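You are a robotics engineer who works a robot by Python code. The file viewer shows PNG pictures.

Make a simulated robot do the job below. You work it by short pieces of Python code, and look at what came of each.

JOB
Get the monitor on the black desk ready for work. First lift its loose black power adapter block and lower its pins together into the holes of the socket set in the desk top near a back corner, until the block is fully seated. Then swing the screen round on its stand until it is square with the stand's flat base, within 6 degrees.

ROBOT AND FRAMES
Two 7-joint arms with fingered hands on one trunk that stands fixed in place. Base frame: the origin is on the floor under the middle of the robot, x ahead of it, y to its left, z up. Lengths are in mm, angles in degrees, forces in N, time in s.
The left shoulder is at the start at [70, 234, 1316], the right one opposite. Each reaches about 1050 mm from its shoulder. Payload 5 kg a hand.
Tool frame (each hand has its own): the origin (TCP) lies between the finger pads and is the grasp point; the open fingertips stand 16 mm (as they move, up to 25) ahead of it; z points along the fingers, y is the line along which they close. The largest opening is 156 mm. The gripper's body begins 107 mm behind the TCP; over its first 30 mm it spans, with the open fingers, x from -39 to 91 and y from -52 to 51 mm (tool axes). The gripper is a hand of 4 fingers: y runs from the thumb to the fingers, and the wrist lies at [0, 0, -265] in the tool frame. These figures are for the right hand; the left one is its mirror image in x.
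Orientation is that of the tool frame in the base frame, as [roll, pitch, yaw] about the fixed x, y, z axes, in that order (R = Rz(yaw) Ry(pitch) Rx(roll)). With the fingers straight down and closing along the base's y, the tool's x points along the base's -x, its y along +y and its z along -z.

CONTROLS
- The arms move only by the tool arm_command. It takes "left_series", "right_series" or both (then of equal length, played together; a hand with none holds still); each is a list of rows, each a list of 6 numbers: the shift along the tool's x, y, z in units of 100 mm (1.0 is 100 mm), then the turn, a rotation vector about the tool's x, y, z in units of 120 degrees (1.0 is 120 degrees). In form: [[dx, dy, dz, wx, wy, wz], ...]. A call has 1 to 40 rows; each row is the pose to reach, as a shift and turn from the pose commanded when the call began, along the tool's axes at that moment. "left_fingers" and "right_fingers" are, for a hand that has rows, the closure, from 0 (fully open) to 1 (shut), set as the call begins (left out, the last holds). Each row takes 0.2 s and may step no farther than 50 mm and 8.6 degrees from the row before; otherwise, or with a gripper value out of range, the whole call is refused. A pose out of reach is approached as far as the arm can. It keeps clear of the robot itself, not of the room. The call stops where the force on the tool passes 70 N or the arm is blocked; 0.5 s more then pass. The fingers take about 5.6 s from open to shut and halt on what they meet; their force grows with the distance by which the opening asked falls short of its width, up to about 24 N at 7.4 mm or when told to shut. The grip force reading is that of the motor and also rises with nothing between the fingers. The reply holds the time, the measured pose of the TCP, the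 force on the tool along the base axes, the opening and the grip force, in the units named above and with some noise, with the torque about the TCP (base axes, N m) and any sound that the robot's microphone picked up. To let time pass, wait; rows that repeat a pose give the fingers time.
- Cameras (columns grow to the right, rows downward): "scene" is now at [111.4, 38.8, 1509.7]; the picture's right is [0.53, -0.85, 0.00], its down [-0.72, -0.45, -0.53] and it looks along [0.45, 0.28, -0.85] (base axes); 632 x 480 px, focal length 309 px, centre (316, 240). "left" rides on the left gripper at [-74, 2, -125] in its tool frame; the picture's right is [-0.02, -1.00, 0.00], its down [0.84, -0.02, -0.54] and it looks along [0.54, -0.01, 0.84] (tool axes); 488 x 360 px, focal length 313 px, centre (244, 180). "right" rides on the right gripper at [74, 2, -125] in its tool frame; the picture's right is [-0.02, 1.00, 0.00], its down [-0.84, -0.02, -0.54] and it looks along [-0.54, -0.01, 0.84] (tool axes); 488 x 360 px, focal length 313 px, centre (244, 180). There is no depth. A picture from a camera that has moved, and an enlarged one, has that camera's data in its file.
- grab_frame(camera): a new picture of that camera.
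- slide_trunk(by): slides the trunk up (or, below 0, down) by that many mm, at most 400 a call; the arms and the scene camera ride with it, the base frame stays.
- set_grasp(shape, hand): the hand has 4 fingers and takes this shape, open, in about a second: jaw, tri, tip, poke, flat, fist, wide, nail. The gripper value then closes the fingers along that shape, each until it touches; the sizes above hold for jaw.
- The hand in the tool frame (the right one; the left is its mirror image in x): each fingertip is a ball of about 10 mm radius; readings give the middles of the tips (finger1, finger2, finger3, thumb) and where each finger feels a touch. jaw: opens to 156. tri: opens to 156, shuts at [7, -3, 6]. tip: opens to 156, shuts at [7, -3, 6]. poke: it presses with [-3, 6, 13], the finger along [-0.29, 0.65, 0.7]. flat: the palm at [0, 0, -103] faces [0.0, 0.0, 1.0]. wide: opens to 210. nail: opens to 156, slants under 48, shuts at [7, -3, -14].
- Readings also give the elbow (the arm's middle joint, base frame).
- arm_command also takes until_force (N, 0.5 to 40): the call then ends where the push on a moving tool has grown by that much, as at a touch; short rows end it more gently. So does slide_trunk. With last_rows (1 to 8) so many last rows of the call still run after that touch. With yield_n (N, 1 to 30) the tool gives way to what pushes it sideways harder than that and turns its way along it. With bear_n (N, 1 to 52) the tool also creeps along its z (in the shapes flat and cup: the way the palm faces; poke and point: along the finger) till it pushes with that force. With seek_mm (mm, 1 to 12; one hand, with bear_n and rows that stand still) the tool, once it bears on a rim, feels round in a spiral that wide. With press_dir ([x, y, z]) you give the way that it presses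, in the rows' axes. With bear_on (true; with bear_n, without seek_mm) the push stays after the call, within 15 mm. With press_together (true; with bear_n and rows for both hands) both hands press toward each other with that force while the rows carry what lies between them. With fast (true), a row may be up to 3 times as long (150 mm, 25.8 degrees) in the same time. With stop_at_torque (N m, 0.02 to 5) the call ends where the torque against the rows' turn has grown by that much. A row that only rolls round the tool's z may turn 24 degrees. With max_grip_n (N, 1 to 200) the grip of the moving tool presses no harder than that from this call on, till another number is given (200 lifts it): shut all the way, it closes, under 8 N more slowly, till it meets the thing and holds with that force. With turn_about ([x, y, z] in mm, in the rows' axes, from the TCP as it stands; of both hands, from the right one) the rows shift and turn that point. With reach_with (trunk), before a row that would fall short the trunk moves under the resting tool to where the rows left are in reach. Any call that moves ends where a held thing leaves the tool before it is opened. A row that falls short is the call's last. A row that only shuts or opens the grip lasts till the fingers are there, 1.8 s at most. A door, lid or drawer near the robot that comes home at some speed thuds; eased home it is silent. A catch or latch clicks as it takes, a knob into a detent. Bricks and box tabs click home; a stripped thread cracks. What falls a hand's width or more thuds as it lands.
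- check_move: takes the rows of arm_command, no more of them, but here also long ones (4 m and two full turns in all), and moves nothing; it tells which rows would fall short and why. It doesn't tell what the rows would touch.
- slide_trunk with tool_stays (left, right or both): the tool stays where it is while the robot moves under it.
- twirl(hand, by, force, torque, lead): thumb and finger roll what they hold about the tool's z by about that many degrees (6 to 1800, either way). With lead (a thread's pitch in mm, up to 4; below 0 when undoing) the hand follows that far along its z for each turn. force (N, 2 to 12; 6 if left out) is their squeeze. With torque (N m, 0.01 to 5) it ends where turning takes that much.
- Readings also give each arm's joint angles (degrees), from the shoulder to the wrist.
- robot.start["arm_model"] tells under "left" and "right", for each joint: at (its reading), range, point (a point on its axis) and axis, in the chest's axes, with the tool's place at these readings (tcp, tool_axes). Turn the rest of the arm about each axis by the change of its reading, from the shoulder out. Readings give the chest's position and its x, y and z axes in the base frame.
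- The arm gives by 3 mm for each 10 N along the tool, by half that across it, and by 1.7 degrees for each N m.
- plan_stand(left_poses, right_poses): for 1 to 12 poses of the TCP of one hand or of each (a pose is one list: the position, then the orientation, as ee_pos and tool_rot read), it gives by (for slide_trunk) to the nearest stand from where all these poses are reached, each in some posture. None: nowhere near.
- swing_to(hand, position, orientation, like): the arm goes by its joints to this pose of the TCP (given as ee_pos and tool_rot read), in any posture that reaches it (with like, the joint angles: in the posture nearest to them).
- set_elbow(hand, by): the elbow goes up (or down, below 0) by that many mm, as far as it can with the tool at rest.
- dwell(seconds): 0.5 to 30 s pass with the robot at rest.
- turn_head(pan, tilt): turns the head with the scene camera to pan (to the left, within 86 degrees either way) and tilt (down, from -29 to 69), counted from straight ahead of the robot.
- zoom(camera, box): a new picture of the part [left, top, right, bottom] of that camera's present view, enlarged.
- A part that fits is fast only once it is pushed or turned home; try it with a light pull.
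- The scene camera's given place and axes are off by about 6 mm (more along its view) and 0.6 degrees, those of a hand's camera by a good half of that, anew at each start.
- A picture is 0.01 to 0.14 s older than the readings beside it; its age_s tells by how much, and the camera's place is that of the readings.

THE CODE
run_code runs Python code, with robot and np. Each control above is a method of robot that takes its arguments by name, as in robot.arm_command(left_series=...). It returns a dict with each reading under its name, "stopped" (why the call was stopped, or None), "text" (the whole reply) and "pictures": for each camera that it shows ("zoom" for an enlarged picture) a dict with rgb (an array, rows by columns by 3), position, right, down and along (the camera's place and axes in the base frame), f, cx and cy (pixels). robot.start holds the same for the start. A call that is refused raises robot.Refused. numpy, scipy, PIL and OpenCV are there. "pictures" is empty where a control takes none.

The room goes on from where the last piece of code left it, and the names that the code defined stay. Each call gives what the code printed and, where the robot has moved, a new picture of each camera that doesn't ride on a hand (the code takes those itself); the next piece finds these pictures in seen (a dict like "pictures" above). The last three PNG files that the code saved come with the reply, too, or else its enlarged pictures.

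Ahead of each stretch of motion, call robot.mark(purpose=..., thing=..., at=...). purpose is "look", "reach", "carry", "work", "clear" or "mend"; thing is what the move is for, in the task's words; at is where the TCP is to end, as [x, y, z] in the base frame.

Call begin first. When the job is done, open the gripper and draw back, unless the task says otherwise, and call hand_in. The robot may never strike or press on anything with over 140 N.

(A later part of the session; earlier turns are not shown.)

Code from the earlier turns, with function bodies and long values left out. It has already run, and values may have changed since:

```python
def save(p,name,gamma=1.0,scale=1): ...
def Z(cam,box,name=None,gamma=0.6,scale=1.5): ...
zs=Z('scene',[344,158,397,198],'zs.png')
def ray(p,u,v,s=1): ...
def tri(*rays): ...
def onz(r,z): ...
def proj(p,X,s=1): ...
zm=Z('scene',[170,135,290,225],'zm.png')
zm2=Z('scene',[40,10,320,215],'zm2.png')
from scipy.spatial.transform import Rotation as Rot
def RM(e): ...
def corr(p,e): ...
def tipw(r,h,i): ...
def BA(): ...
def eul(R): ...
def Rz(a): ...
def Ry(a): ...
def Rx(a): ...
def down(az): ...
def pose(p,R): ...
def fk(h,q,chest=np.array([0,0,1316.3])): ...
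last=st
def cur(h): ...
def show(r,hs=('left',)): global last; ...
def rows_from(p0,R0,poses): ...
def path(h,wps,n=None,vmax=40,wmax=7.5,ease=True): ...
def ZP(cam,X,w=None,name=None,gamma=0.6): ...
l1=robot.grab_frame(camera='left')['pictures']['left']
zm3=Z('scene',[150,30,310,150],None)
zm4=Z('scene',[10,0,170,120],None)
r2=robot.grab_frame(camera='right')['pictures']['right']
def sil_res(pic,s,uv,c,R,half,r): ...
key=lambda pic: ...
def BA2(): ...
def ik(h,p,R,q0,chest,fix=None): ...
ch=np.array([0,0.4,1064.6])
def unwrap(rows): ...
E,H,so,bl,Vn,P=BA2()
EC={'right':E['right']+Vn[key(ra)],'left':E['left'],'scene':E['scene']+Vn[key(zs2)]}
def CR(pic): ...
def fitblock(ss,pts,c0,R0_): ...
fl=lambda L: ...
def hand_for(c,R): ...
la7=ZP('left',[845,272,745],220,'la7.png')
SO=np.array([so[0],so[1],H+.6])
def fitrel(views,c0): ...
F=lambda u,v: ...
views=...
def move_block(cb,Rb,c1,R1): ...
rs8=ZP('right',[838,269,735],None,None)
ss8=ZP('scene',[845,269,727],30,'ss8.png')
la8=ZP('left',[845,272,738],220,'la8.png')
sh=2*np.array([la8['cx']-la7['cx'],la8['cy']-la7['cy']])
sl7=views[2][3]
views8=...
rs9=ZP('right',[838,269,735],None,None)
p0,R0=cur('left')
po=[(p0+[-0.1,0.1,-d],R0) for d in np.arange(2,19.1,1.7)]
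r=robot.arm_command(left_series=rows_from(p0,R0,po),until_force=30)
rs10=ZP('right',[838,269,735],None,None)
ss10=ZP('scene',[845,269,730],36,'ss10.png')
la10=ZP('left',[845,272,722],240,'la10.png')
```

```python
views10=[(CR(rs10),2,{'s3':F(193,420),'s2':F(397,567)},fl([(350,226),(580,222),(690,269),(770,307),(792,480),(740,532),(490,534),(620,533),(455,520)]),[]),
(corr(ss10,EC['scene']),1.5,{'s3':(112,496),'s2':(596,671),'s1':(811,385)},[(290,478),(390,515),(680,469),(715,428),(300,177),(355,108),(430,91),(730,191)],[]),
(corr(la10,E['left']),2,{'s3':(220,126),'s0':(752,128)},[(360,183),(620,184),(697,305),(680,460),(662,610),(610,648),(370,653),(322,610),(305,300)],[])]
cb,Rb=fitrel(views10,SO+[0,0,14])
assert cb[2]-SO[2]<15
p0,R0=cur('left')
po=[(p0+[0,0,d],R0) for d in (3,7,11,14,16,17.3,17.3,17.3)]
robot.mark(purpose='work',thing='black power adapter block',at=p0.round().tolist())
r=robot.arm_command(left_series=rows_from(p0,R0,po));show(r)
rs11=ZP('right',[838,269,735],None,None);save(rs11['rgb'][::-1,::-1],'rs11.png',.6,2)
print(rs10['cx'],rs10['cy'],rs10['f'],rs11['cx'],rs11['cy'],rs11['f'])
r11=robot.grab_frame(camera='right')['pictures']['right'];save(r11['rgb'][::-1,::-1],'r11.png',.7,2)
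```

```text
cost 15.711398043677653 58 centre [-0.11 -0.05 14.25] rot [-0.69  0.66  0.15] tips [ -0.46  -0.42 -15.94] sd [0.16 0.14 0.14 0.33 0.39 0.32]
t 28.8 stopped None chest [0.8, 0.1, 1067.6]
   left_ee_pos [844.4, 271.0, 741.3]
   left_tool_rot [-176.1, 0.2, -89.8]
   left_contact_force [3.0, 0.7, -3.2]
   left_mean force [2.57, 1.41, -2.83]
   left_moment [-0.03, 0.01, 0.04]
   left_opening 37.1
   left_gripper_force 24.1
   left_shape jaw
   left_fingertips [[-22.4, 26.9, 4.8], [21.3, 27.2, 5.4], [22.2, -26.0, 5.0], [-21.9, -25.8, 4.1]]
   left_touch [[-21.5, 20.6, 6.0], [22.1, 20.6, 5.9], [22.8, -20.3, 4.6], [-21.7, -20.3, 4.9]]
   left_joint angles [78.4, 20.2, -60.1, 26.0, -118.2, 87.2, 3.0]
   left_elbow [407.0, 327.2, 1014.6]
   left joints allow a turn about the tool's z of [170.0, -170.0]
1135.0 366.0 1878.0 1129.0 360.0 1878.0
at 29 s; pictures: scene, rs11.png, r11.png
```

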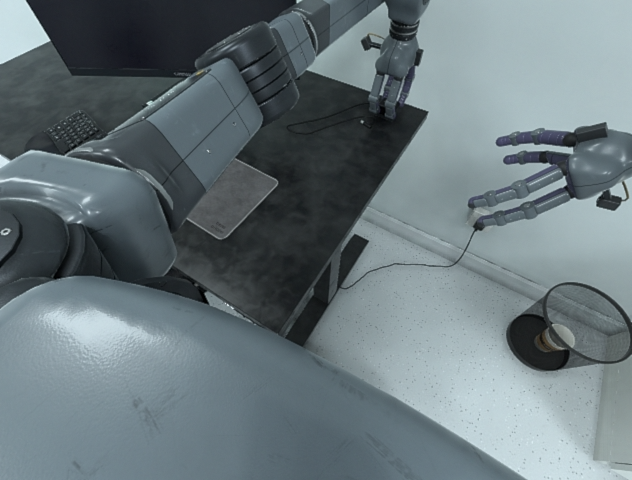

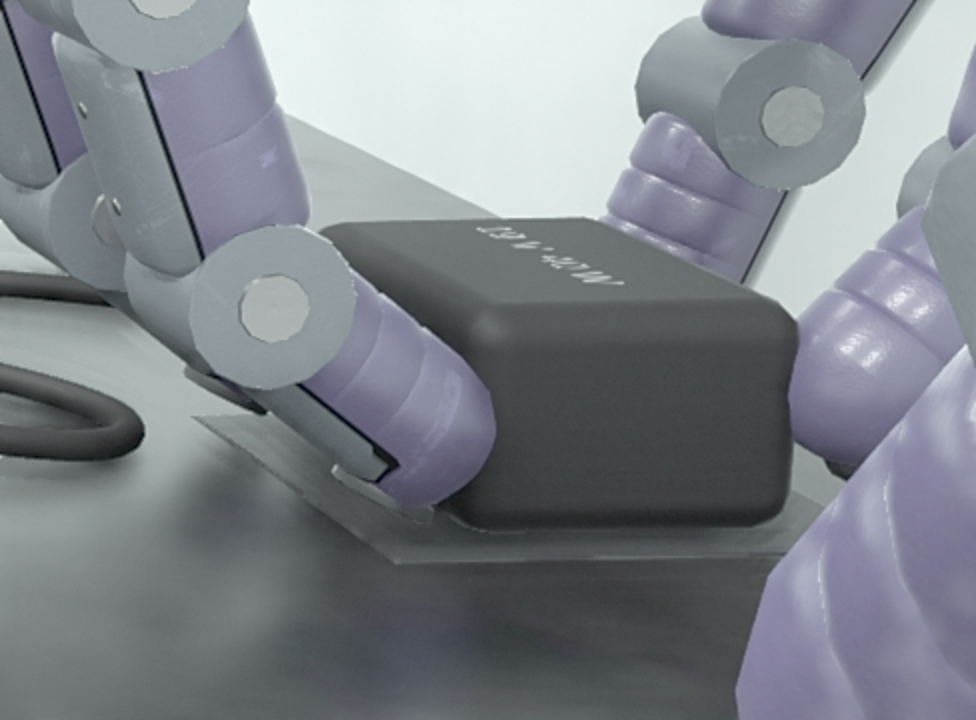

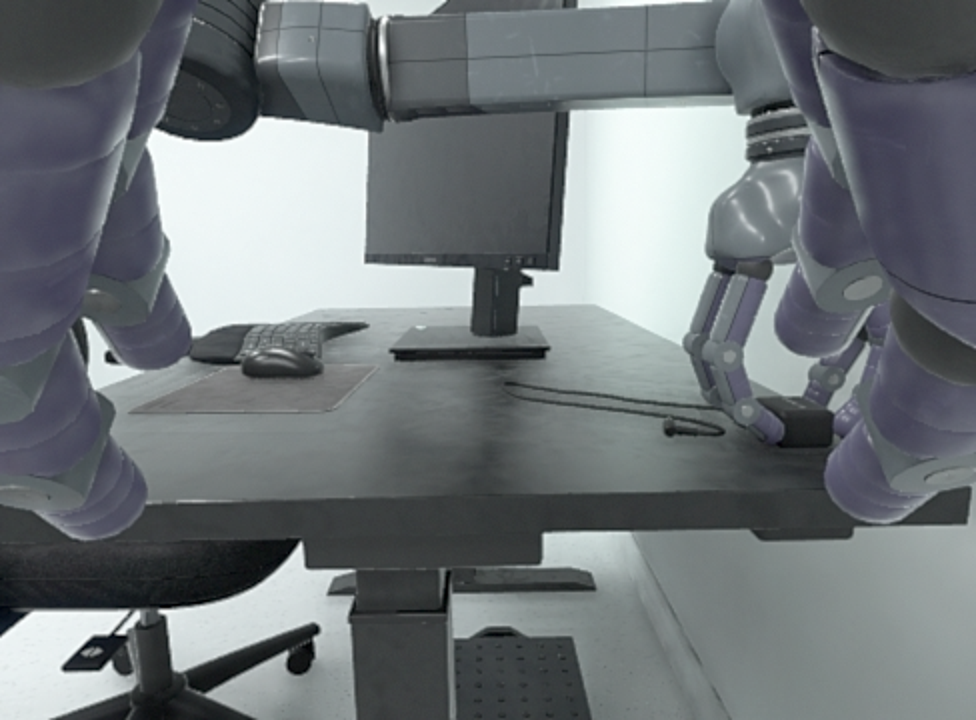

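```python
rm=Z('right',[190,165,320,261],None);save(rm['rgb'][::-1,::-1],'rm.png',.6,2)
save(zm3,'zm3.png',.6,1.5);save(zm4,'zm4.png',.6,1.5)
```

```text
at 29 s; pictures: rm.png, zm3.png, zm4.png
```

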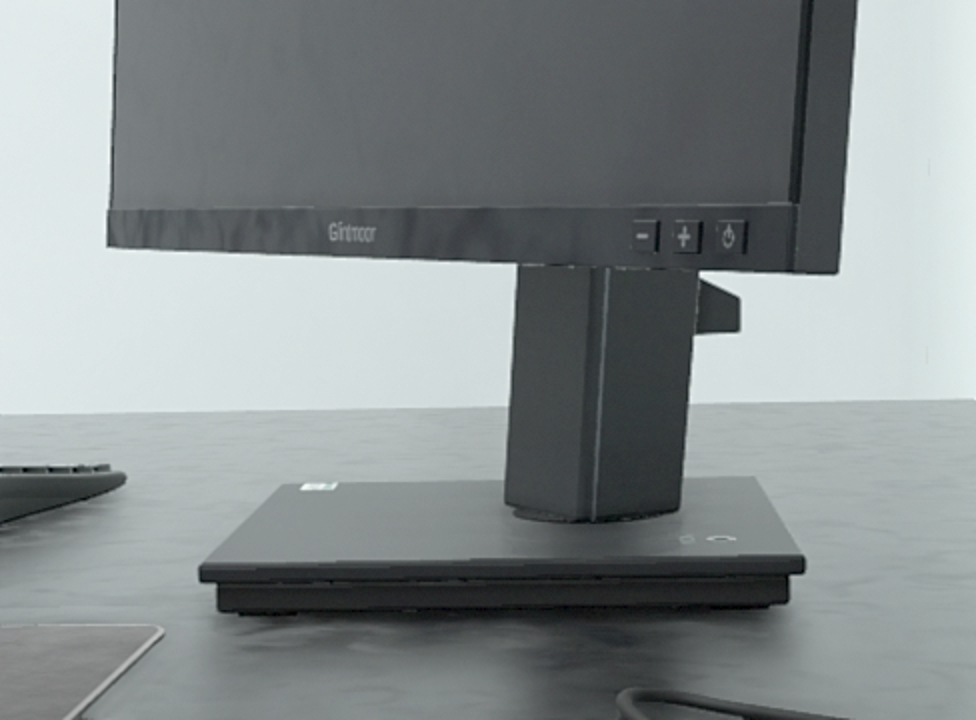

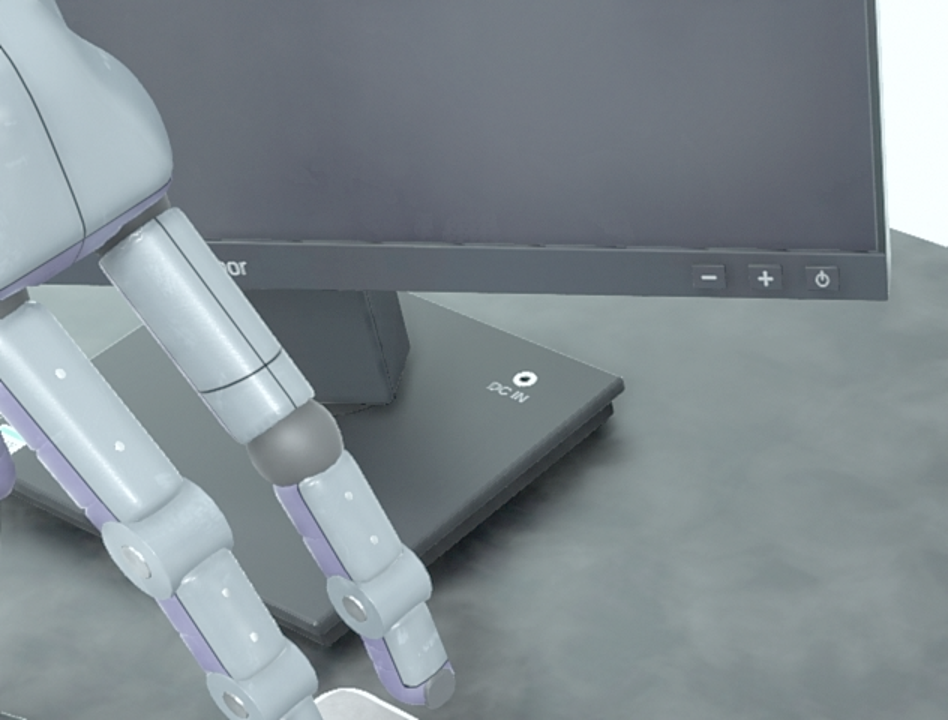

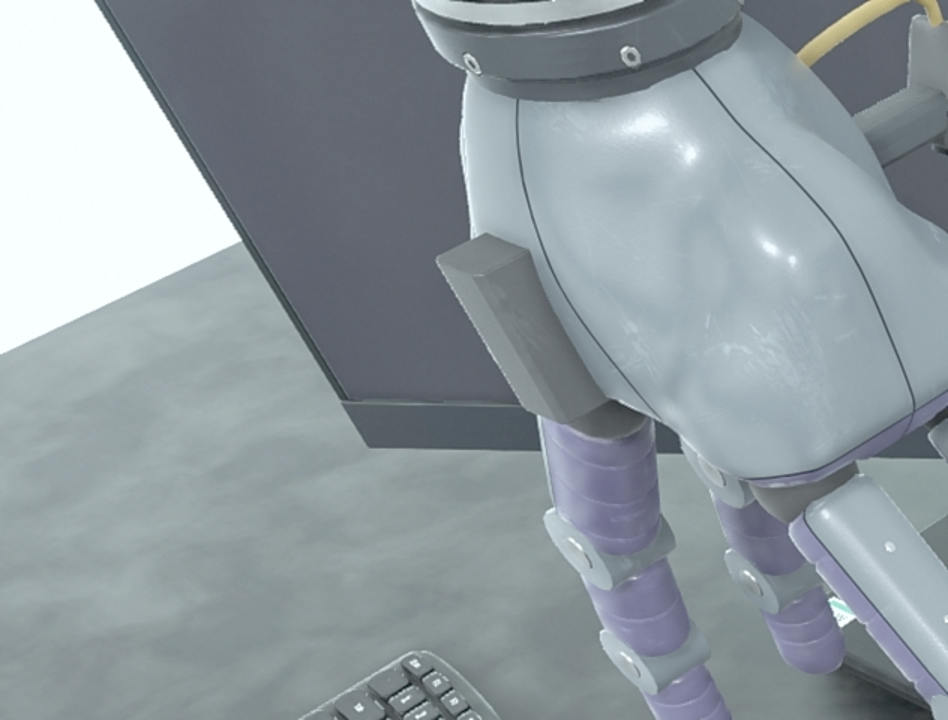

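```python
rmc=CR(rm);z3=corr(zm3,EC['scene']);z4=corr(zm4,EC['scene']);e0=E['scene']+Vn[key(zs)];zmc=corr(zm,e0);zm2c=corr(zm2,e0)
BRc=tri(ray(rmc,*F(795,273),2),ray(z3,886,300,1.5),ray(zm2c,893,522,1.5));BLc=tri(ray(rmc,*F(106,246),2),ray(z4,368,447,1.5),ray(zm2c,296,505,1.5))
print('BR',BRc,'BL',BLc);BR,BL=BRc[0],BLc[0]
u=(BL-BR);Wd=np.linalg.norm(u);u/=Wd;ang=np.degrees(np.arctan2(u[1],u[0]));print(Wd,ang)
nb=np.array([u[1],-u[0],0])
def onplane(r,p,n): o,d=r;return o+d*((p-o)@n)/(d@n)
print('thick',(onplane(ray(rmc,*F(838,274),2),BR,u)-BR)@nb)
r2c=CR(r2)
for uv in [(567,0),(578,0)]: X=onplane(ray(r2c,*F(*uv),2),BR,u);print('upper',X,(X-BR)@nb)
for uv in [(813,0),(858,0)]: X=onplane(ray(rmc,*F(*uv),2),BR,u);print('mid',X,(X-BR)@nb)
print('top',onplane(ray(zm2c,877,103,1.5),BR,nb),onplane(ray(zm2c,49,91,1.5),BR,nb))
b1=tri(ray(rmc,*F(199,567),2),ray(zmc,465,515,1.5),ray(z3,322,630,1.5));b2=tri(ray(rmc,*F(805,557),2),ray(z3,623,379,1.5));b0=tri(ray(rmc,*F(282,484),2),ray(zmc,62,297,1.5))
print('base',b0,b1,b2,onz(ray(rmc,*F(755,477),2),b2[0][2]))
c1=tri(ray(rmc,*F(503,503),2),ray(zmc,387,237,1.5));c2=tri(ray(rmc,*F(590,521),2),ray(zmc,527,240,1.5),ray(z3,395,403,1.5));c3=tri(ray(rmc,*F(680,510),2),ray(z3,410,350,1.5))
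print('col',c1,c2,c3)
mid=(BR+BL)/2;yc=(b0[0][1]+b1[0][1])/2
print(mid,yc,mid+nb*(yc-mid[1])/nb[1],onplane(ray(rmc,*F(592,506),2),np.array([0,yc,0]),np.array([0,1,0])))
```

```text
BR (array([683.38, 443.18, 839.9 ]), [0.22, 0.44, 0.26]) BL (array([418.18, 911.79, 842.1 ]), [1.03, 0.72, 1.69])
538.4557705993575 119.5066331234665
thick 13.950651880268008
upper [ 702.03  452.57 1087.52] 20.8538839211253
upper [ 713.14  458.85 1089.66] 33.619951471374506
mid [688.31 445.64 909.38] 5.507185494773957
mid [700.8  452.71 909.75] 19.852073294540492
top [ 685.26  439.86 1181.81] [ 430.38  890.23 1182.91]
base (array([502.08, 837.6 , 739.93]), [0.1, 0.1]) (array([499.27, 611.61, 739.07]), [0.2, 0.81, 0.78]) (array([704.45, 611.14, 739.21]), [0.23, 0.23]) [707.16 838.78 739.21]
col (array([599.88, 739.74, 742.77]), [0.3, 0.3]) (array([632.3 , 688.02, 741.56]), [0.71, 0.84, 0.29]) (array([667.24, 708.7 , 742.59]), [0.22, 0.22])
[550.78 677.48 841.  ] 724.6045007904954 [634.04 724.6  841.  ] [634.28 724.6  742.78]
at 29 s; pictures: none, as the robot has not moved
```

```python
p0,R0=cur('left');Rp=down(270)
lr=path('left',[(p0+[-2,0,32],R0),(p0+[-18,-1,70],R0),([740,265,850],R0),([480,320,875],Rp),([300,540,880],Rp)],vmax=38)
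lr=rows_from(p0,R0,[(p0+[0,0,-1],R0)]*3)+lr
print(np.array([p0+R0@np.array(r[:3])*100 for r in lr]).round())
c=robot.check_move(left_series=lr)['text'];print(len(lr),c)
q=np.array(last['left_joint angles'])
for r_ in lr[3::2]+lr[-1:]:
    q,er,el=ik('left',p0+R0@np.array(r_[:3])*100,R0@Rot.from_rotvec(np.radians(np.array(r_[3:])*120)).as_matrix(),q,ch);print(q.round(),el.round())
```

```text
[[844. 271. 740.]
 [844. 271. 740.]
 [844. 271. 740.]
 [844. 271. 754.]
 [840. 271. 782.]
 [823. 270. 815.]
 [793. 268. 836.]
 [755. 266. 847.]
 [716. 265. 854.]
 [676. 266. 860.]
 [637. 269. 865.]
 [599. 275. 868.]
 [563. 284. 871.]
 [528. 295. 873.]
 [496. 311. 874.]
 [466. 330. 876.]
 [438. 352. 877.]
 [412. 378. 877.]
 [388. 407. 878.]
 [365. 437. 879.]
 [344. 470. 879.]
 [323. 503. 880.]
 [307. 528. 880.]
 [300. 540. 880.]]
24 every row is in reach
left fingertips at the last pose, as now bent (base frame): [[274.0, 562.0, 878.0], [274.0, 518.0, 878.0], [327.0, 518.0, 878.0], [327.0, 562.0, 878.0]]
[  79.   21.  -60.   27. -118.   88.    3.] [ 406.  331. 1017.]
[  80.   27.  -60.   39. -117.   95.    8.] [ 395.  366. 1027.]
[  76.   38.  -58.   63. -112.  102.   18.] [ 359.  430. 1013.]
[  72.   49.  -56.   81. -107.  105.   26.] [ 316.  479. 1005.]
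[  68.   59.  -54.   96. -101.  107.   32.] [ 268.  520. 1007.]
[ 65.  70. -52. 108. -94. 106.  34.] [ 210.  555. 1022.]
[ 63.  84. -52. 117. -87. 101.  32.] [ 134.  581. 1055.]
[ 64. 101. -55. 123. -81.  95.  24.] [  44.  584. 1098.]
[ 68. 115. -61. 125. -78.  91.  12.] [ -39.  563. 1127.]
[ 71. 127. -67. 124. -76.  90.  -1.] [-100.  534. 1138.]
[ 72. 131. -69. 121. -76.  90.  -8.] [-124.  519. 1140.]
[ 72. 131. -69. 121. -76.  90.  -8.] [-124.  519. 1140.]
at 29 s; pictures: scene
```

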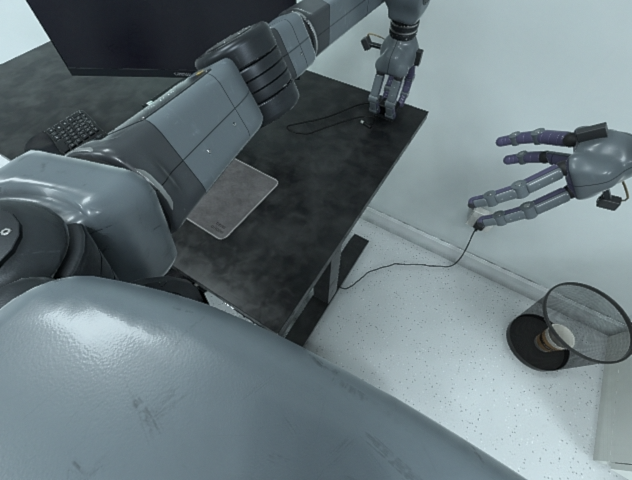

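```python
save(l1,'l1.png',.7,2)
```

```text
at 29 s; pictures: l1.png
```

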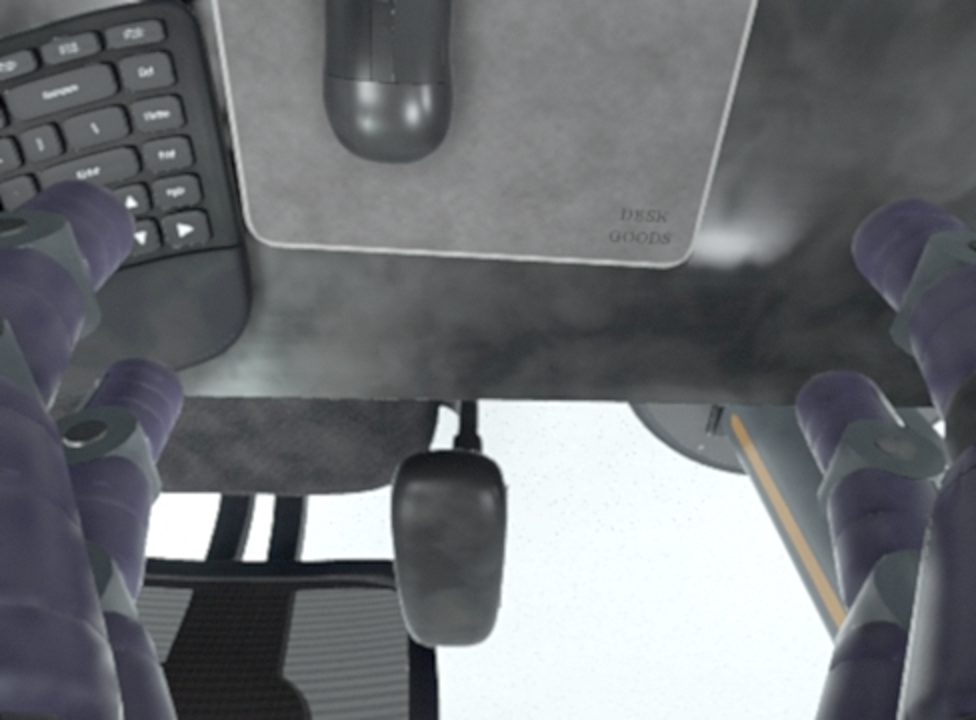

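```python
lr=path('left',[(p0+[-1,0,32],R0),(p0+[-18,-1,70],R0),([740,265,850],R0),([490,315,885],Rp),([325,500,895],Rp)],vmax=38)
lr=rows_from(p0,R0,[(p0+[0,0,-1],R0)]*3)+lr
c=robot.check_move(left_series=lr)['text'];assert c.startswith('every'),c
robot.mark(purpose='clear',thing='black power adapter block',at=[325,500,895])
show(robot.arm_command(left_series=lr,left_fingers=0.62),('left','right'))
rs12=ZP('right',[838,269,735],None,None);save(rs12['rgb'][::-1,::-1],'rs12.png',.5,2)
ss12=ZP('scene',[845,269,730],44,'ss12.png')
r12=robot.grab_frame(camera='right')['pictures']['right'];save(r12['rgb'][::-1,::-1],'r12.png',.7,2)
```

```text
t 33.9 stopped None chest [-0.2, -0.5, 1065.6]
   left_ee_pos [328.1, 498.1, 899.7]
   left_tool_rot [-179.9, -0.2, -90.0]
   left_contact_force [0.2, 0.7, 0.1]
   left_moment [0.0, 0.01, 0.0]
   left_opening 60.6
   left_gripper_force 0.1
   left_shape jaw
   left_fingertips [[-21.9, 38.6, 5.7], [22.0, 39.3, 6.1], [22.3, -39.0, 6.0], [-21.3, -39.3, 5.8]]
   left_joint angles [65.6, 127.3, -61.4, 122.8, -72.9, 89.2, -1.0]
   left_elbow [-97.2, 532.7, 1161.9]
   right_ee_pos [619.4, -27.7, 830.2]
   right_tool_rot [-179.8, 47.1, -89.8]
   right_contact_force [0.9, -0.3, -0.7]
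   right_moment [-0.02, 0.0, 0.01]
   right_opening 156.2
   right_gripper_force 0.0
   right_shape jaw
   right_fingertips [[21.9, 87.2, 6.0], [-22.5, 87.3, 6.0], [-22.6, -87.2, 6.0], [21.8, -86.4, 5.8]]
   right_joint angles [55.2, 50.3, -52.9, 110.0, 102.5, -68.5, -131.8]
   right_elbow [281.6, -487.8, 944.6]
   left joints allow a turn about the tool's z of [170.0, -180.0]
at 34 s; pictures: scene, rs12.png, ss12.png, r12.png
```

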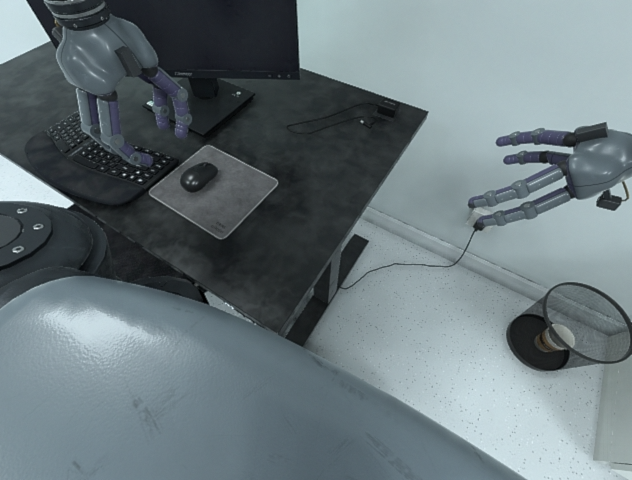

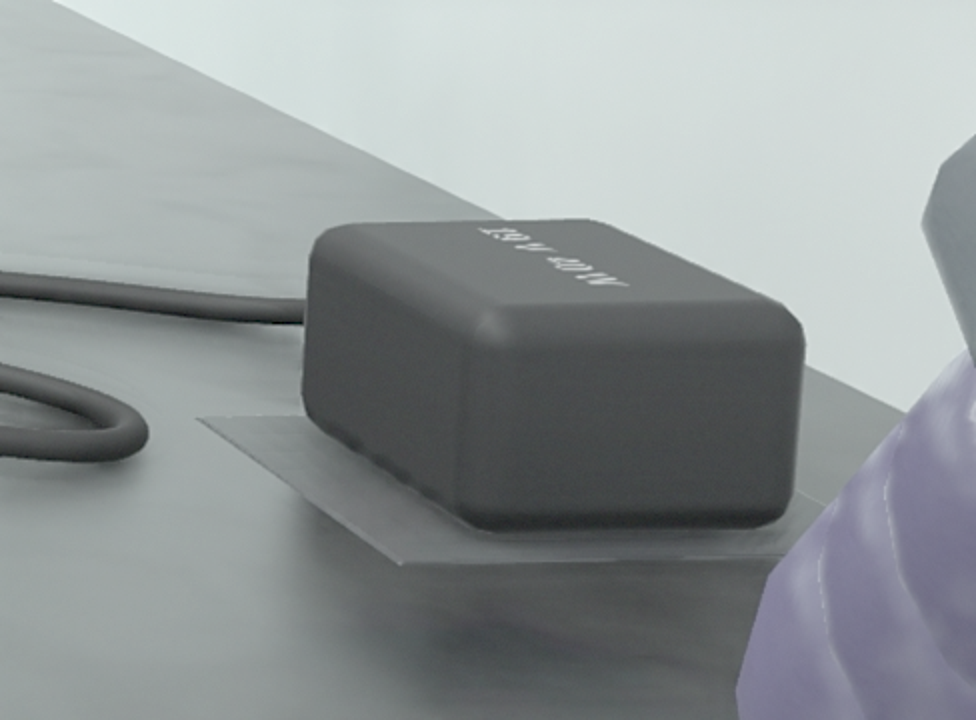

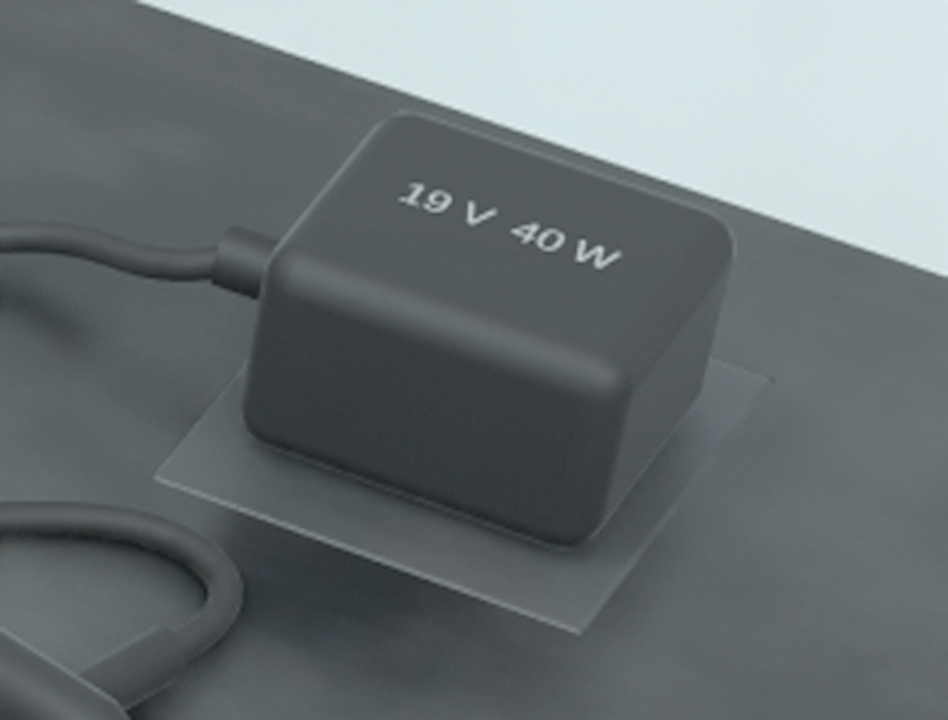

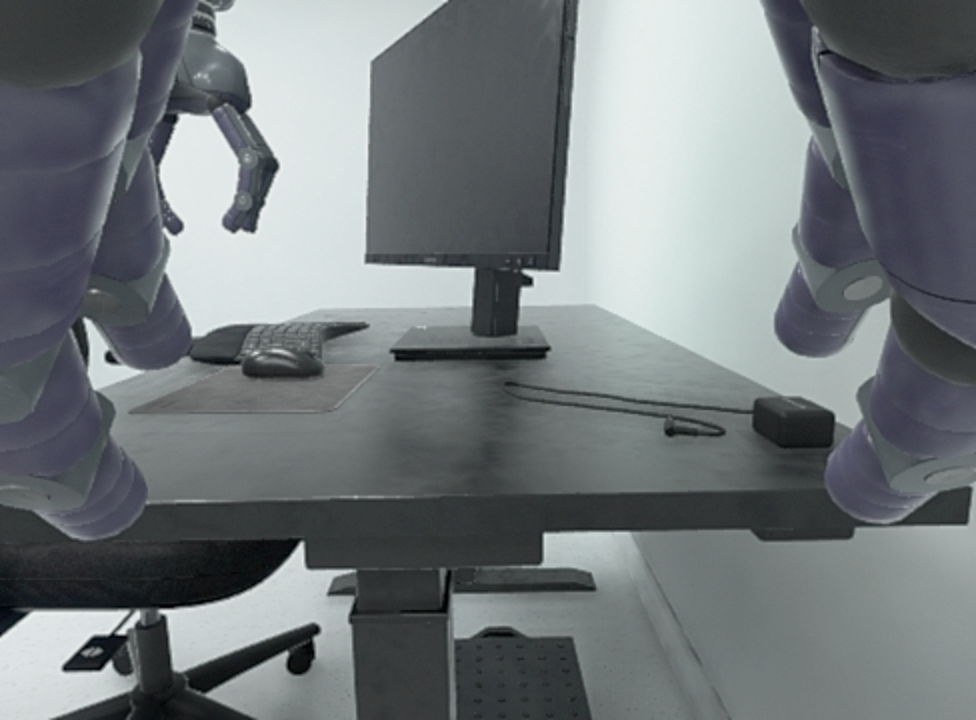

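```python
views12=[(CR(rs12),2,{'s3':F(196,418),'s2':F(400,564)},fl([(355,222),(585,219),(700,267),(775,301),(804,350),(795,480),(745,528),(495,531),(620,530),(440,507),(340,442),(302,390),(308,270)]),[]),
(corr(ss12,EC['scene']),1.5,{'s3':(154,478),'s2':(580,633),'s1':(773,380)},[(290,456),(540,541),(620,501),(690,408),(730,270),(300,211),(365,131),(430,117),(690,201),(250,360)],[])]
fitrel(views12,SO+[0,0,14])
AX=np.array([634.1,724.6,0]);uh=np.array([u[0],u[1],0]);ZG=930
def hook(th,uu,gap,al,half=49):
    # th: swing so far (clockwise); uu: depth past the edge; gap: tip to the screen's back
    R=Rz(al-90)@Rx(85)@down(270)
    tip=np.array([BR[0],BR[1],ZG])+uh*uu+nb*(14+7.5+10+gap)
    tip=AX+Rz(-th)@(tip-AX)
    return tip-R@[0,-half,6],R
w1=hook(0,-70,16,90);w2=hook(0,-20,12,90);w3=hook(0,20,9,90)
print(w1[0],w2[0],w3[0])
p0,R0=cur('right')
rr=path('right',[([665,200,905],Rx(72)@down(270)),w1,w2,w3],vmax=32)
print(np.array([p0+R0@np.array(r[:3])*100 for r in rr]).round())
arc=[hook(th,20,0,90-th/4) for th in np.linspace(0,32,9)]
print(robot.check_move(right_series=rr+rows_from(p0,R0,arc))['text'])
q=np.array(last['right_joint angles'])
for w in [([665,200,905],Rx(72)@down(270)),w1,w3]+arc[::4]:
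    q,er,el=ik('right',np.array(w[0]),w[1],q,ch);print(np.round(w[0]),q.round(),el.round())
```

```text
cost 8.405592026487193 45 centre [ 0.36  0.41 14.28] rot [-0.55  0.52  0.51] tips [  0.08   0.11 -15.92] sd [0.25 0.21 0.2  0.33 0.41 0.45]
[710.2  399.67 930.52] [682.09 441.22 930.52] [659.78 474.55 930.52]
[[620. -18. 834.]
 [622.   4. 842.]
 [625.  32. 853.]
 [629.  61. 863.]
 [634.  90. 873.]
 [640. 119. 883.]
 [647. 149. 892.]
 [657. 180. 900.]
 [669. 211. 907.]
 [683. 242. 914.]
 [697. 274. 919.]
 [709. 305. 923.]
 [717. 336. 927.]
 [719. 365. 929.]
 [713. 394. 930.]
 [698. 420. 931.]
 [679. 446. 931.]
 [666. 465. 931.]
 [660. 475. 931.]]
every row is in reach
right fingertips at the last pose, as now bent (base frame): [[424.0, 495.0, 908.0], [425.0, 498.0, 951.0], [597.0, 474.0, 951.0], [597.0, 471.0, 908.0]]
[665 200 905] [  56.   23.  -53.   93.  103.  -52. -134.] [ 359. -346.  896.]
[710. 400. 931.] [  62.  -10.  -48.   55.  106.  -47. -153.] [ 382. -147.  924.]
[660. 475. 931.] [  62.  -16.  -53.   56.  103.  -40. -149.] [ 370. -111.  924.]
[652. 470. 931.] [  60.  -14.  -55.   60.  102.  -39. -147.] [ 370. -122.  916.]
[581. 465. 931.] [  50.   -7.  -61.   83.   75.  -31. -120.] [ 345. -161.  855.]
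[510. 479. 931.] [  36.  -11.  -61.   93.   45.  -34. -104.] [ 281. -138.  799.]
at 34 s; pictures: scene
```

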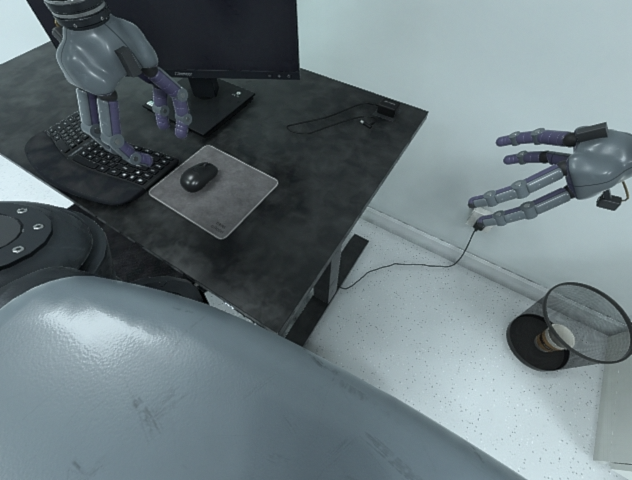

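```python
rr=path('right',[([668,200,900],Rx(72)@down(270)),hook(0,-55,13,90),hook(0,-15,12,90),w3],vmax=32)
c=robot.check_move(right_series=rr)['text'];assert c.startswith('every'),c
robot.mark(purpose='reach',thing='screen',at=w3[0].round().tolist())
show(robot.arm_command(right_series=rr,right_fingers=0.49),('right',))
for i in range(4):
    d=tipw(last,'right',i)-BR;print(d@uh,d@nb-d[2]*0.083,d[2])
r13=robot.grab_frame(camera='right')['pictures']['right'];save(r13['rgb'][::-1,::-1],'r13.png',.7,2)
s13=Z('scene',[160,0,360,150],'s13.png')
```

```text
t 38.2 stopped None chest [-0.3, -0.4, 1065.8]
   right_ee_pos [661.2, 474.9, 932.4]
   right_tool_rot [-178.0, 84.9, -87.9]
   right_contact_force [0.1, -0.6, 0.0]
   right_moment [0.0, 0.02, 0.01]
   right_opening 79.2
   right_gripper_force 0.1
   right_shape jaw
   right_fingertips [[21.1, 48.4, 6.1], [-22.0, 48.3, 5.5], [-22.3, -49.3, 6.7], [21.6, -48.7, 6.1]]
   right_joint angles [62.0, -16.0, -53.6, 55.2, 103.5, -40.0, -149.6]
   right_elbow [368.0, -112.7, 928.4]
   right joints allow a turn about the tool's z of [340.0, -20.0]
65.91875220241347 -49.60136924604734 70.79547246658365
68.75037579904297 -51.61178038946922 113.77845670932743
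21.9055372877893 33.976842526407346 114.27345179822282
18.215054830104872 34.98931488906963 70.59869169387537
at 38 s; pictures: scene, r13.png, s13.png
```

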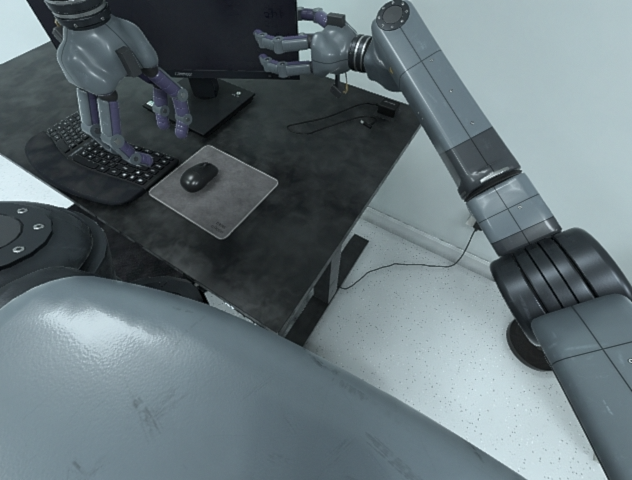

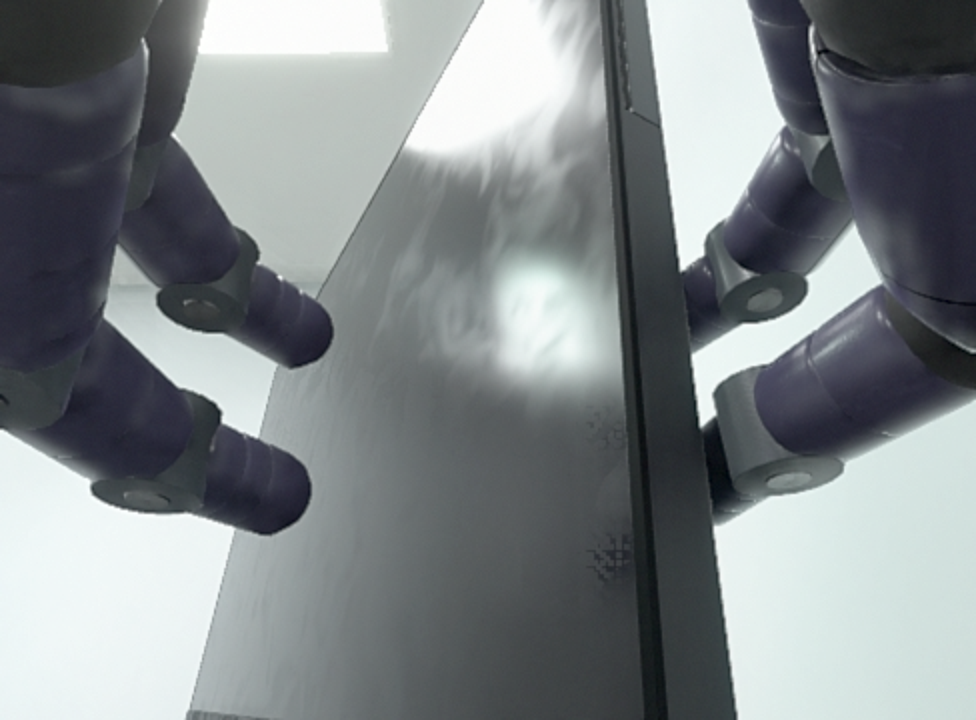

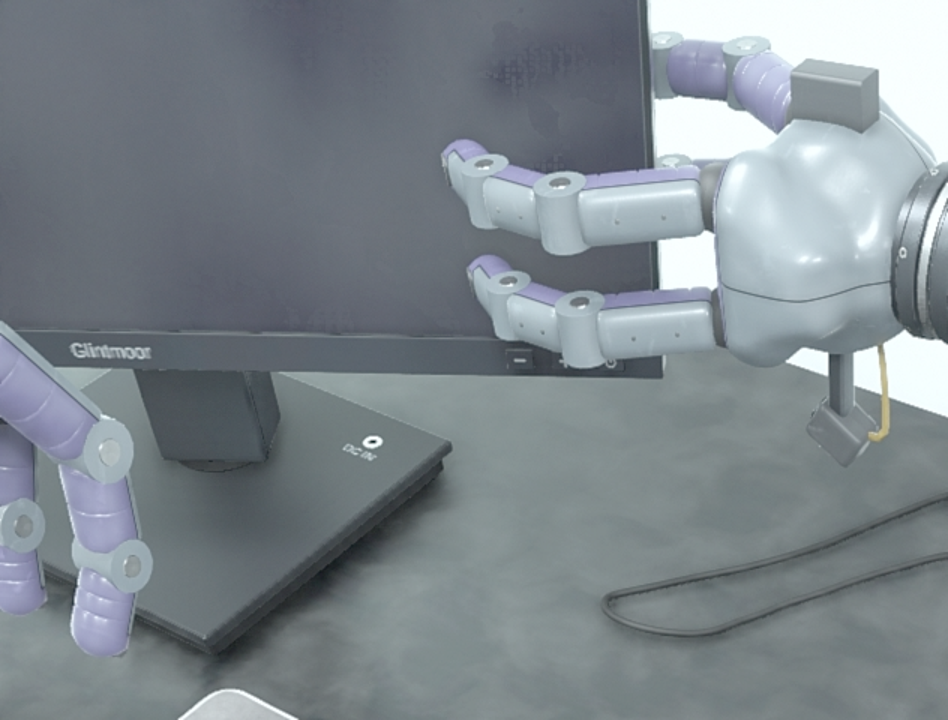

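```python
pc,Rc=w3
po=[hook(0,20,5,90),hook(0,20,1,90)]+[hook(th,20,0,90-th/6) for th in np.linspace(0.8,10,11)]
robot.mark(purpose='work',thing='screen',at=hook(30,20,0,85)[0].round().tolist())
show(robot.arm_command(right_series=rows_from(pc,Rc,po),until_force=16),('right',))
r14=robot.grab_frame(camera='right')['pictures']['right'];save(r14['rgb'][::-1,::-1],'r14.png',.7,2)
s14=Z('scene',[160,0,360,150],'s14.png')
```

```text
t 41.3 stopped None chest [1.7, 0.2, 1066.5]
   right_ee_pos [609.0, 464.4, 929.5]
   right_tool_rot [176.9, 85.0, -94.6]
   right_contact_force [1.6, 0.3, -1.0]
   right_moment [-0.03, 0.03, 0.0]
   right_opening 78.9
   right_gripper_force 0.0
   right_shape jaw
   right_fingertips [[21.1, 48.4, 6.1], [-22.0, 48.3, 5.5], [-21.5, -48.1, 5.7], [21.6, -48.7, 6.1]]
   right_touch [None, None, [-22.7, -39.8, 4.3], None]
   right_joint angles [58.0, -6.6, -62.8, 75.0, 95.0, -30.2, -133.1]
   right_elbow [371.8, -161.7, 897.4]
   right joints allow a turn about the tool's z of [340.0, -40.0]
at 41 s; pictures: scene, r14.png, s14.png
```

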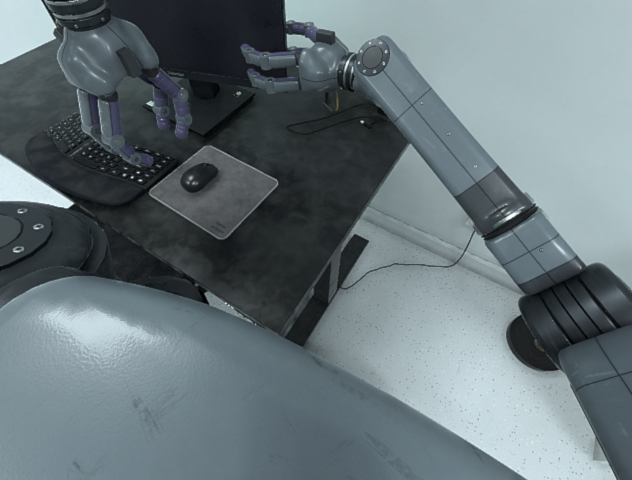

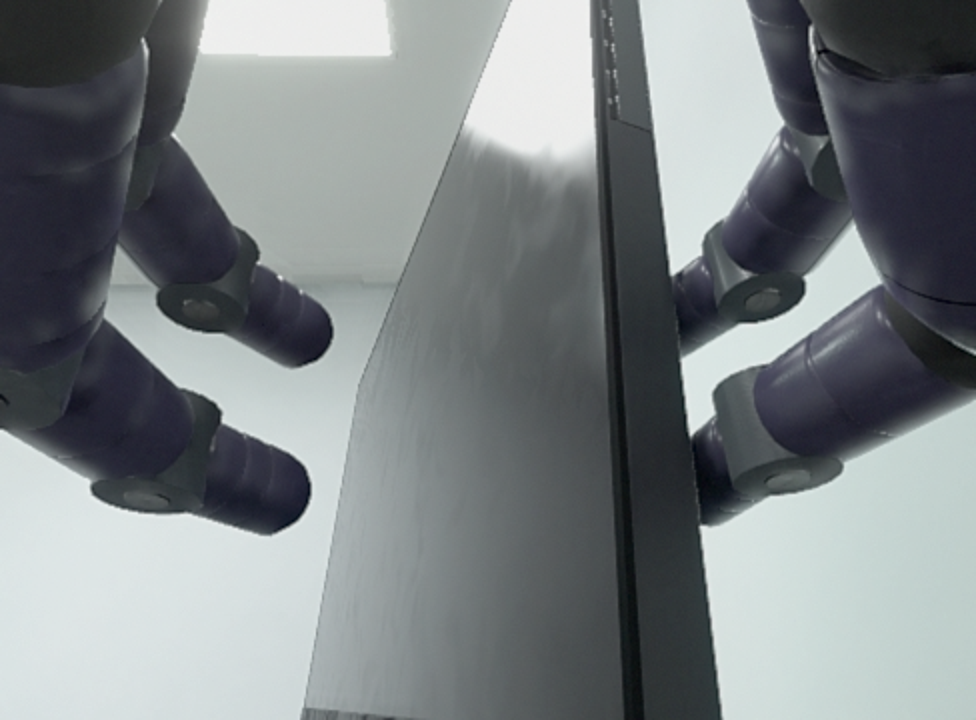

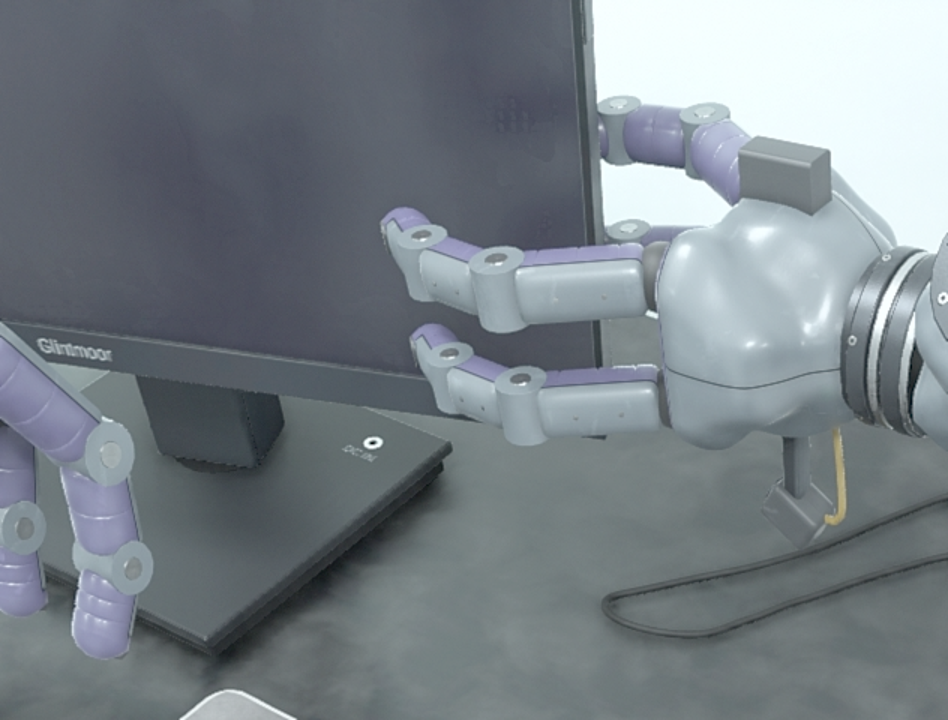

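```python
def edge_ang(pic,a,b,z,s=1.5):
    q=corr(pic,EC['scene']);A=onz(ray(q,*a,s),z);B=onz(ray(q,*b,s),z);d=A-B
    return np.degrees(np.arctan2(d[1],d[0])),A,B
a13=edge_ang(s13,(100,369),(662,378),840.5);a14=edge_ang(s14,(100,370),(605,438),840.5);print(a13,a14)
pol=lambda X:np.degrees(np.arctan2(X[1]-AX[1],X[0]-AX[0]))
done=pol(a13[2])-pol(a14[2]);print(done)
assert 8<done<12
thE=10+29.9-done
pc,Rc=hook(10,20,0,90-10/6)
w=np.r_[.4,.8,np.ones(10),.75,.5,.25]
po=[hook(th,20,0,90-th/6) for th in 10+(thE-10)*np.cumsum(w)/w.sum()]
robot.mark(purpose='work',thing='screen',at=po[-1][0].round().tolist())
show(robot.arm_command(right_series=rows_from(pc,Rc,po)),('right',))
r15=robot.grab_frame(camera='right')['pictures']['right'];save(r15['rgb'][::-1,::-1],'r15.png',.7,2)
s15=Z('scene',[130,20,310,155],'s15.png')
```

```text
(np.float64(119.51001041048013), array([545.33, 684.24, 840.5 ]), array([682.44, 442.  , 840.5 ])) (np.float64(108.55166390429086), array([545.41, 684.72, 840.5 ]), array([628.01, 438.59, 840.5 ]))
10.926833143913527
t 44.5 stopped None chest [-0.3, 0.8, 1066.1]
   right_ee_pos [522.8, 471.5, 929.0]
   right_tool_rot [178.8, 85.0, -95.8]
   right_contact_force [0.4, 0.8, -0.3]
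   right_moment [0.03, 0.05, 0.03]
   right_opening 79.0
   right_gripper_force 0.1
   right_shape jaw
   right_fingertips [[21.1, 48.4, 6.1], [-22.0, 48.3, 5.5], [-22.3, -48.6, 5.8], [21.6, -48.7, 6.1]]
   right_touch [None, None, [-23.2, -40.8, 7.2], None]
   right_joint angles [51.9, -2.4, -71.8, 91.9, 59.5, -22.1, -98.4]
   right_elbow [354.0, -189.2, 860.8]
   right joints allow a turn about the tool's z of [60.0, -200.0]
at 45 s; pictures: scene, r15.png, s15.png
```

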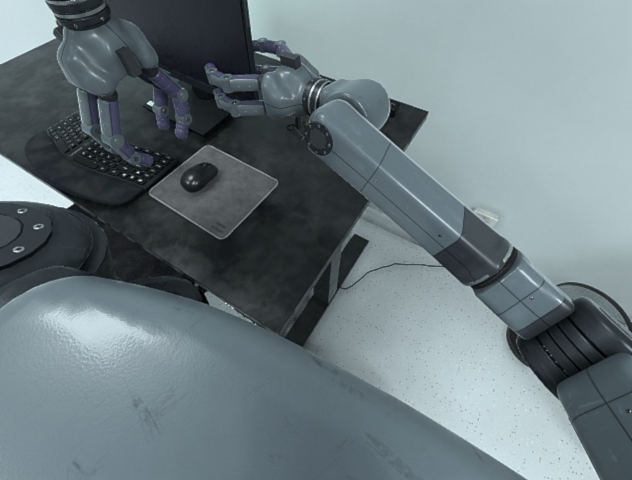

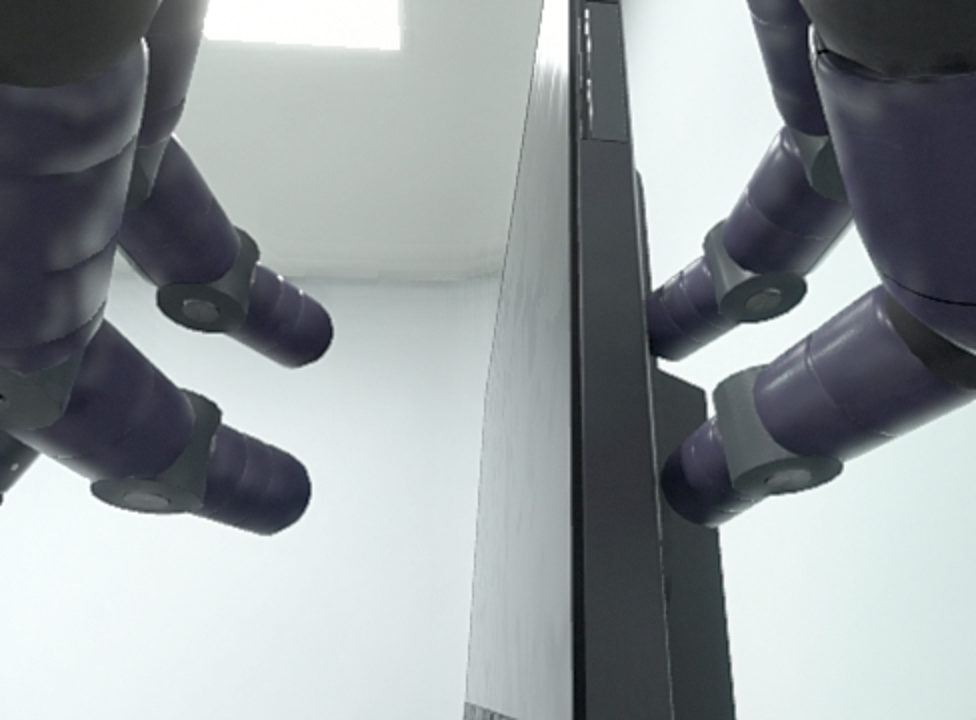

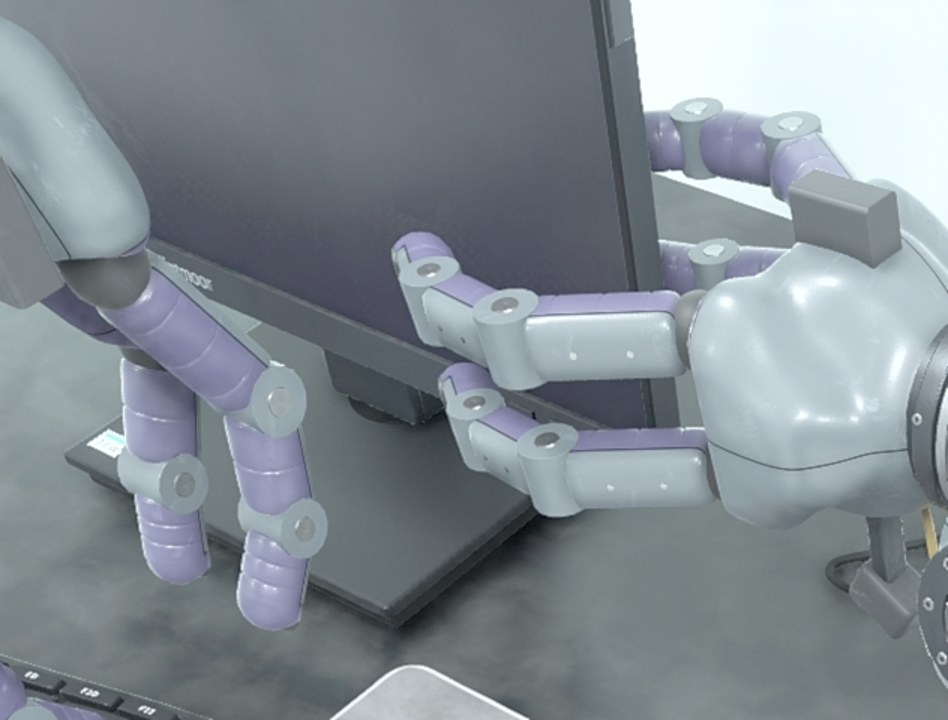

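```python
e1=edge_ang(s15,(150,235),(600,425),857);e2=edge_ang(s15,(245,313),(438,397),840.5);eb=edge_ang(s15,(64,454),(388,613),739.3);print(e1,e2,eb)
assert abs(e1[0]-eb[0])<2.5
p0,R0=cur('right')
rr=path('right',[(p0+[12,-8,0],R0),(p0+[25,-60,0],R0),([570,250,925],Rz(-3)@Rx(72)@down(270))],vmax=30)
print(np.array([p0+R0@np.array(r[:3])*100 for r in rr]).round())
c=robot.check_move(right_series=rr)['text'];assert c.startswith('every'),c
robot.mark(purpose='clear',thing='screen',at=[570,250,925])
show(robot.arm_command(right_series=rr,right_fingers=0.2),('left','right'))
r16=robot.grab_frame(camera='right')['pictures']['right'];save(r16['rgb'][::-1,::-1],'r16.png',.7,2)
s16=Z('scene',[130,20,310,155],'s16.png')
s17=ZP('scene',[845,269,730],70,'s17.png')
```

```text
(np.float64(88.72224147259136), array([542.97, 746.46, 857.  ]), array([537.15, 485.64, 857.  ])) (np.float64(88.55599956630181), array([537.76, 691.35, 840.5 ]), array([534.83, 575.4 , 840.5 ])) (np.float64(88.7240955761702), array([502.73, 838.8 , 739.3 ]), array([497.67, 611.89, 739.3 ]))
[[531. 466. 929.]
 [543. 450. 929.]
 [547. 421. 929.]
 [549. 391. 929.]
 [551. 361. 928.]
 [555. 333. 928.]
 [559. 306. 927.]
 [564. 279. 926.]
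 [568. 259. 925.]
 [570. 250. 925.]]
t 46.9 stopped None chest [-0.4, 0.6, 1066.2]
   left_ee_pos [328.0, 498.1, 899.8]
   left_tool_rot [-180.0, -0.1, -90.0]
   left_contact_force [-0.3, -0.3, 0.6]
   left_moment [-0.01, 0.01, -0.02]
   left_opening 60.6
   left_gripper_force 0.1
   left_shape jaw
   left_fingertips [[-21.9, 38.6, 5.7], [22.0, 39.3, 6.1], [22.3, -39.0, 6.0], [-21.3, -39.3, 5.8]]
   left_joint angles [65.5, 127.2, -61.4, 122.8, -73.0, 89.2, -0.9]
   left_elbow [-95.2, 530.0, 1158.9]
   right_ee_pos [569.7, 249.7, 925.6]
   right_tool_rot [179.6, 72.0, -93.4]
   right_contact_force [-0.4, -0.8, 0.4]
   right_moment [0.04, 0.02, -0.02]
   right_opening 123.1
   right_gripper_force 0.0
   right_shape jaw
   right_fingertips [[21.4, 72.6, 5.8], [-21.7, 72.3, 5.8], [-22.1, -72.0, 7.0], [22.3, -72.1, 6.4]]
   right_joint angles [58.8, 28.3, -64.6, 112.7, 86.8, -38.1, -109.3]
   right_elbow [354.0, -373.7, 910.7]
   right joints allow a turn about the tool's z of [290.0, -60.0]
at 47 s; pictures: scene, r16.png, s16.png, s17.png
```

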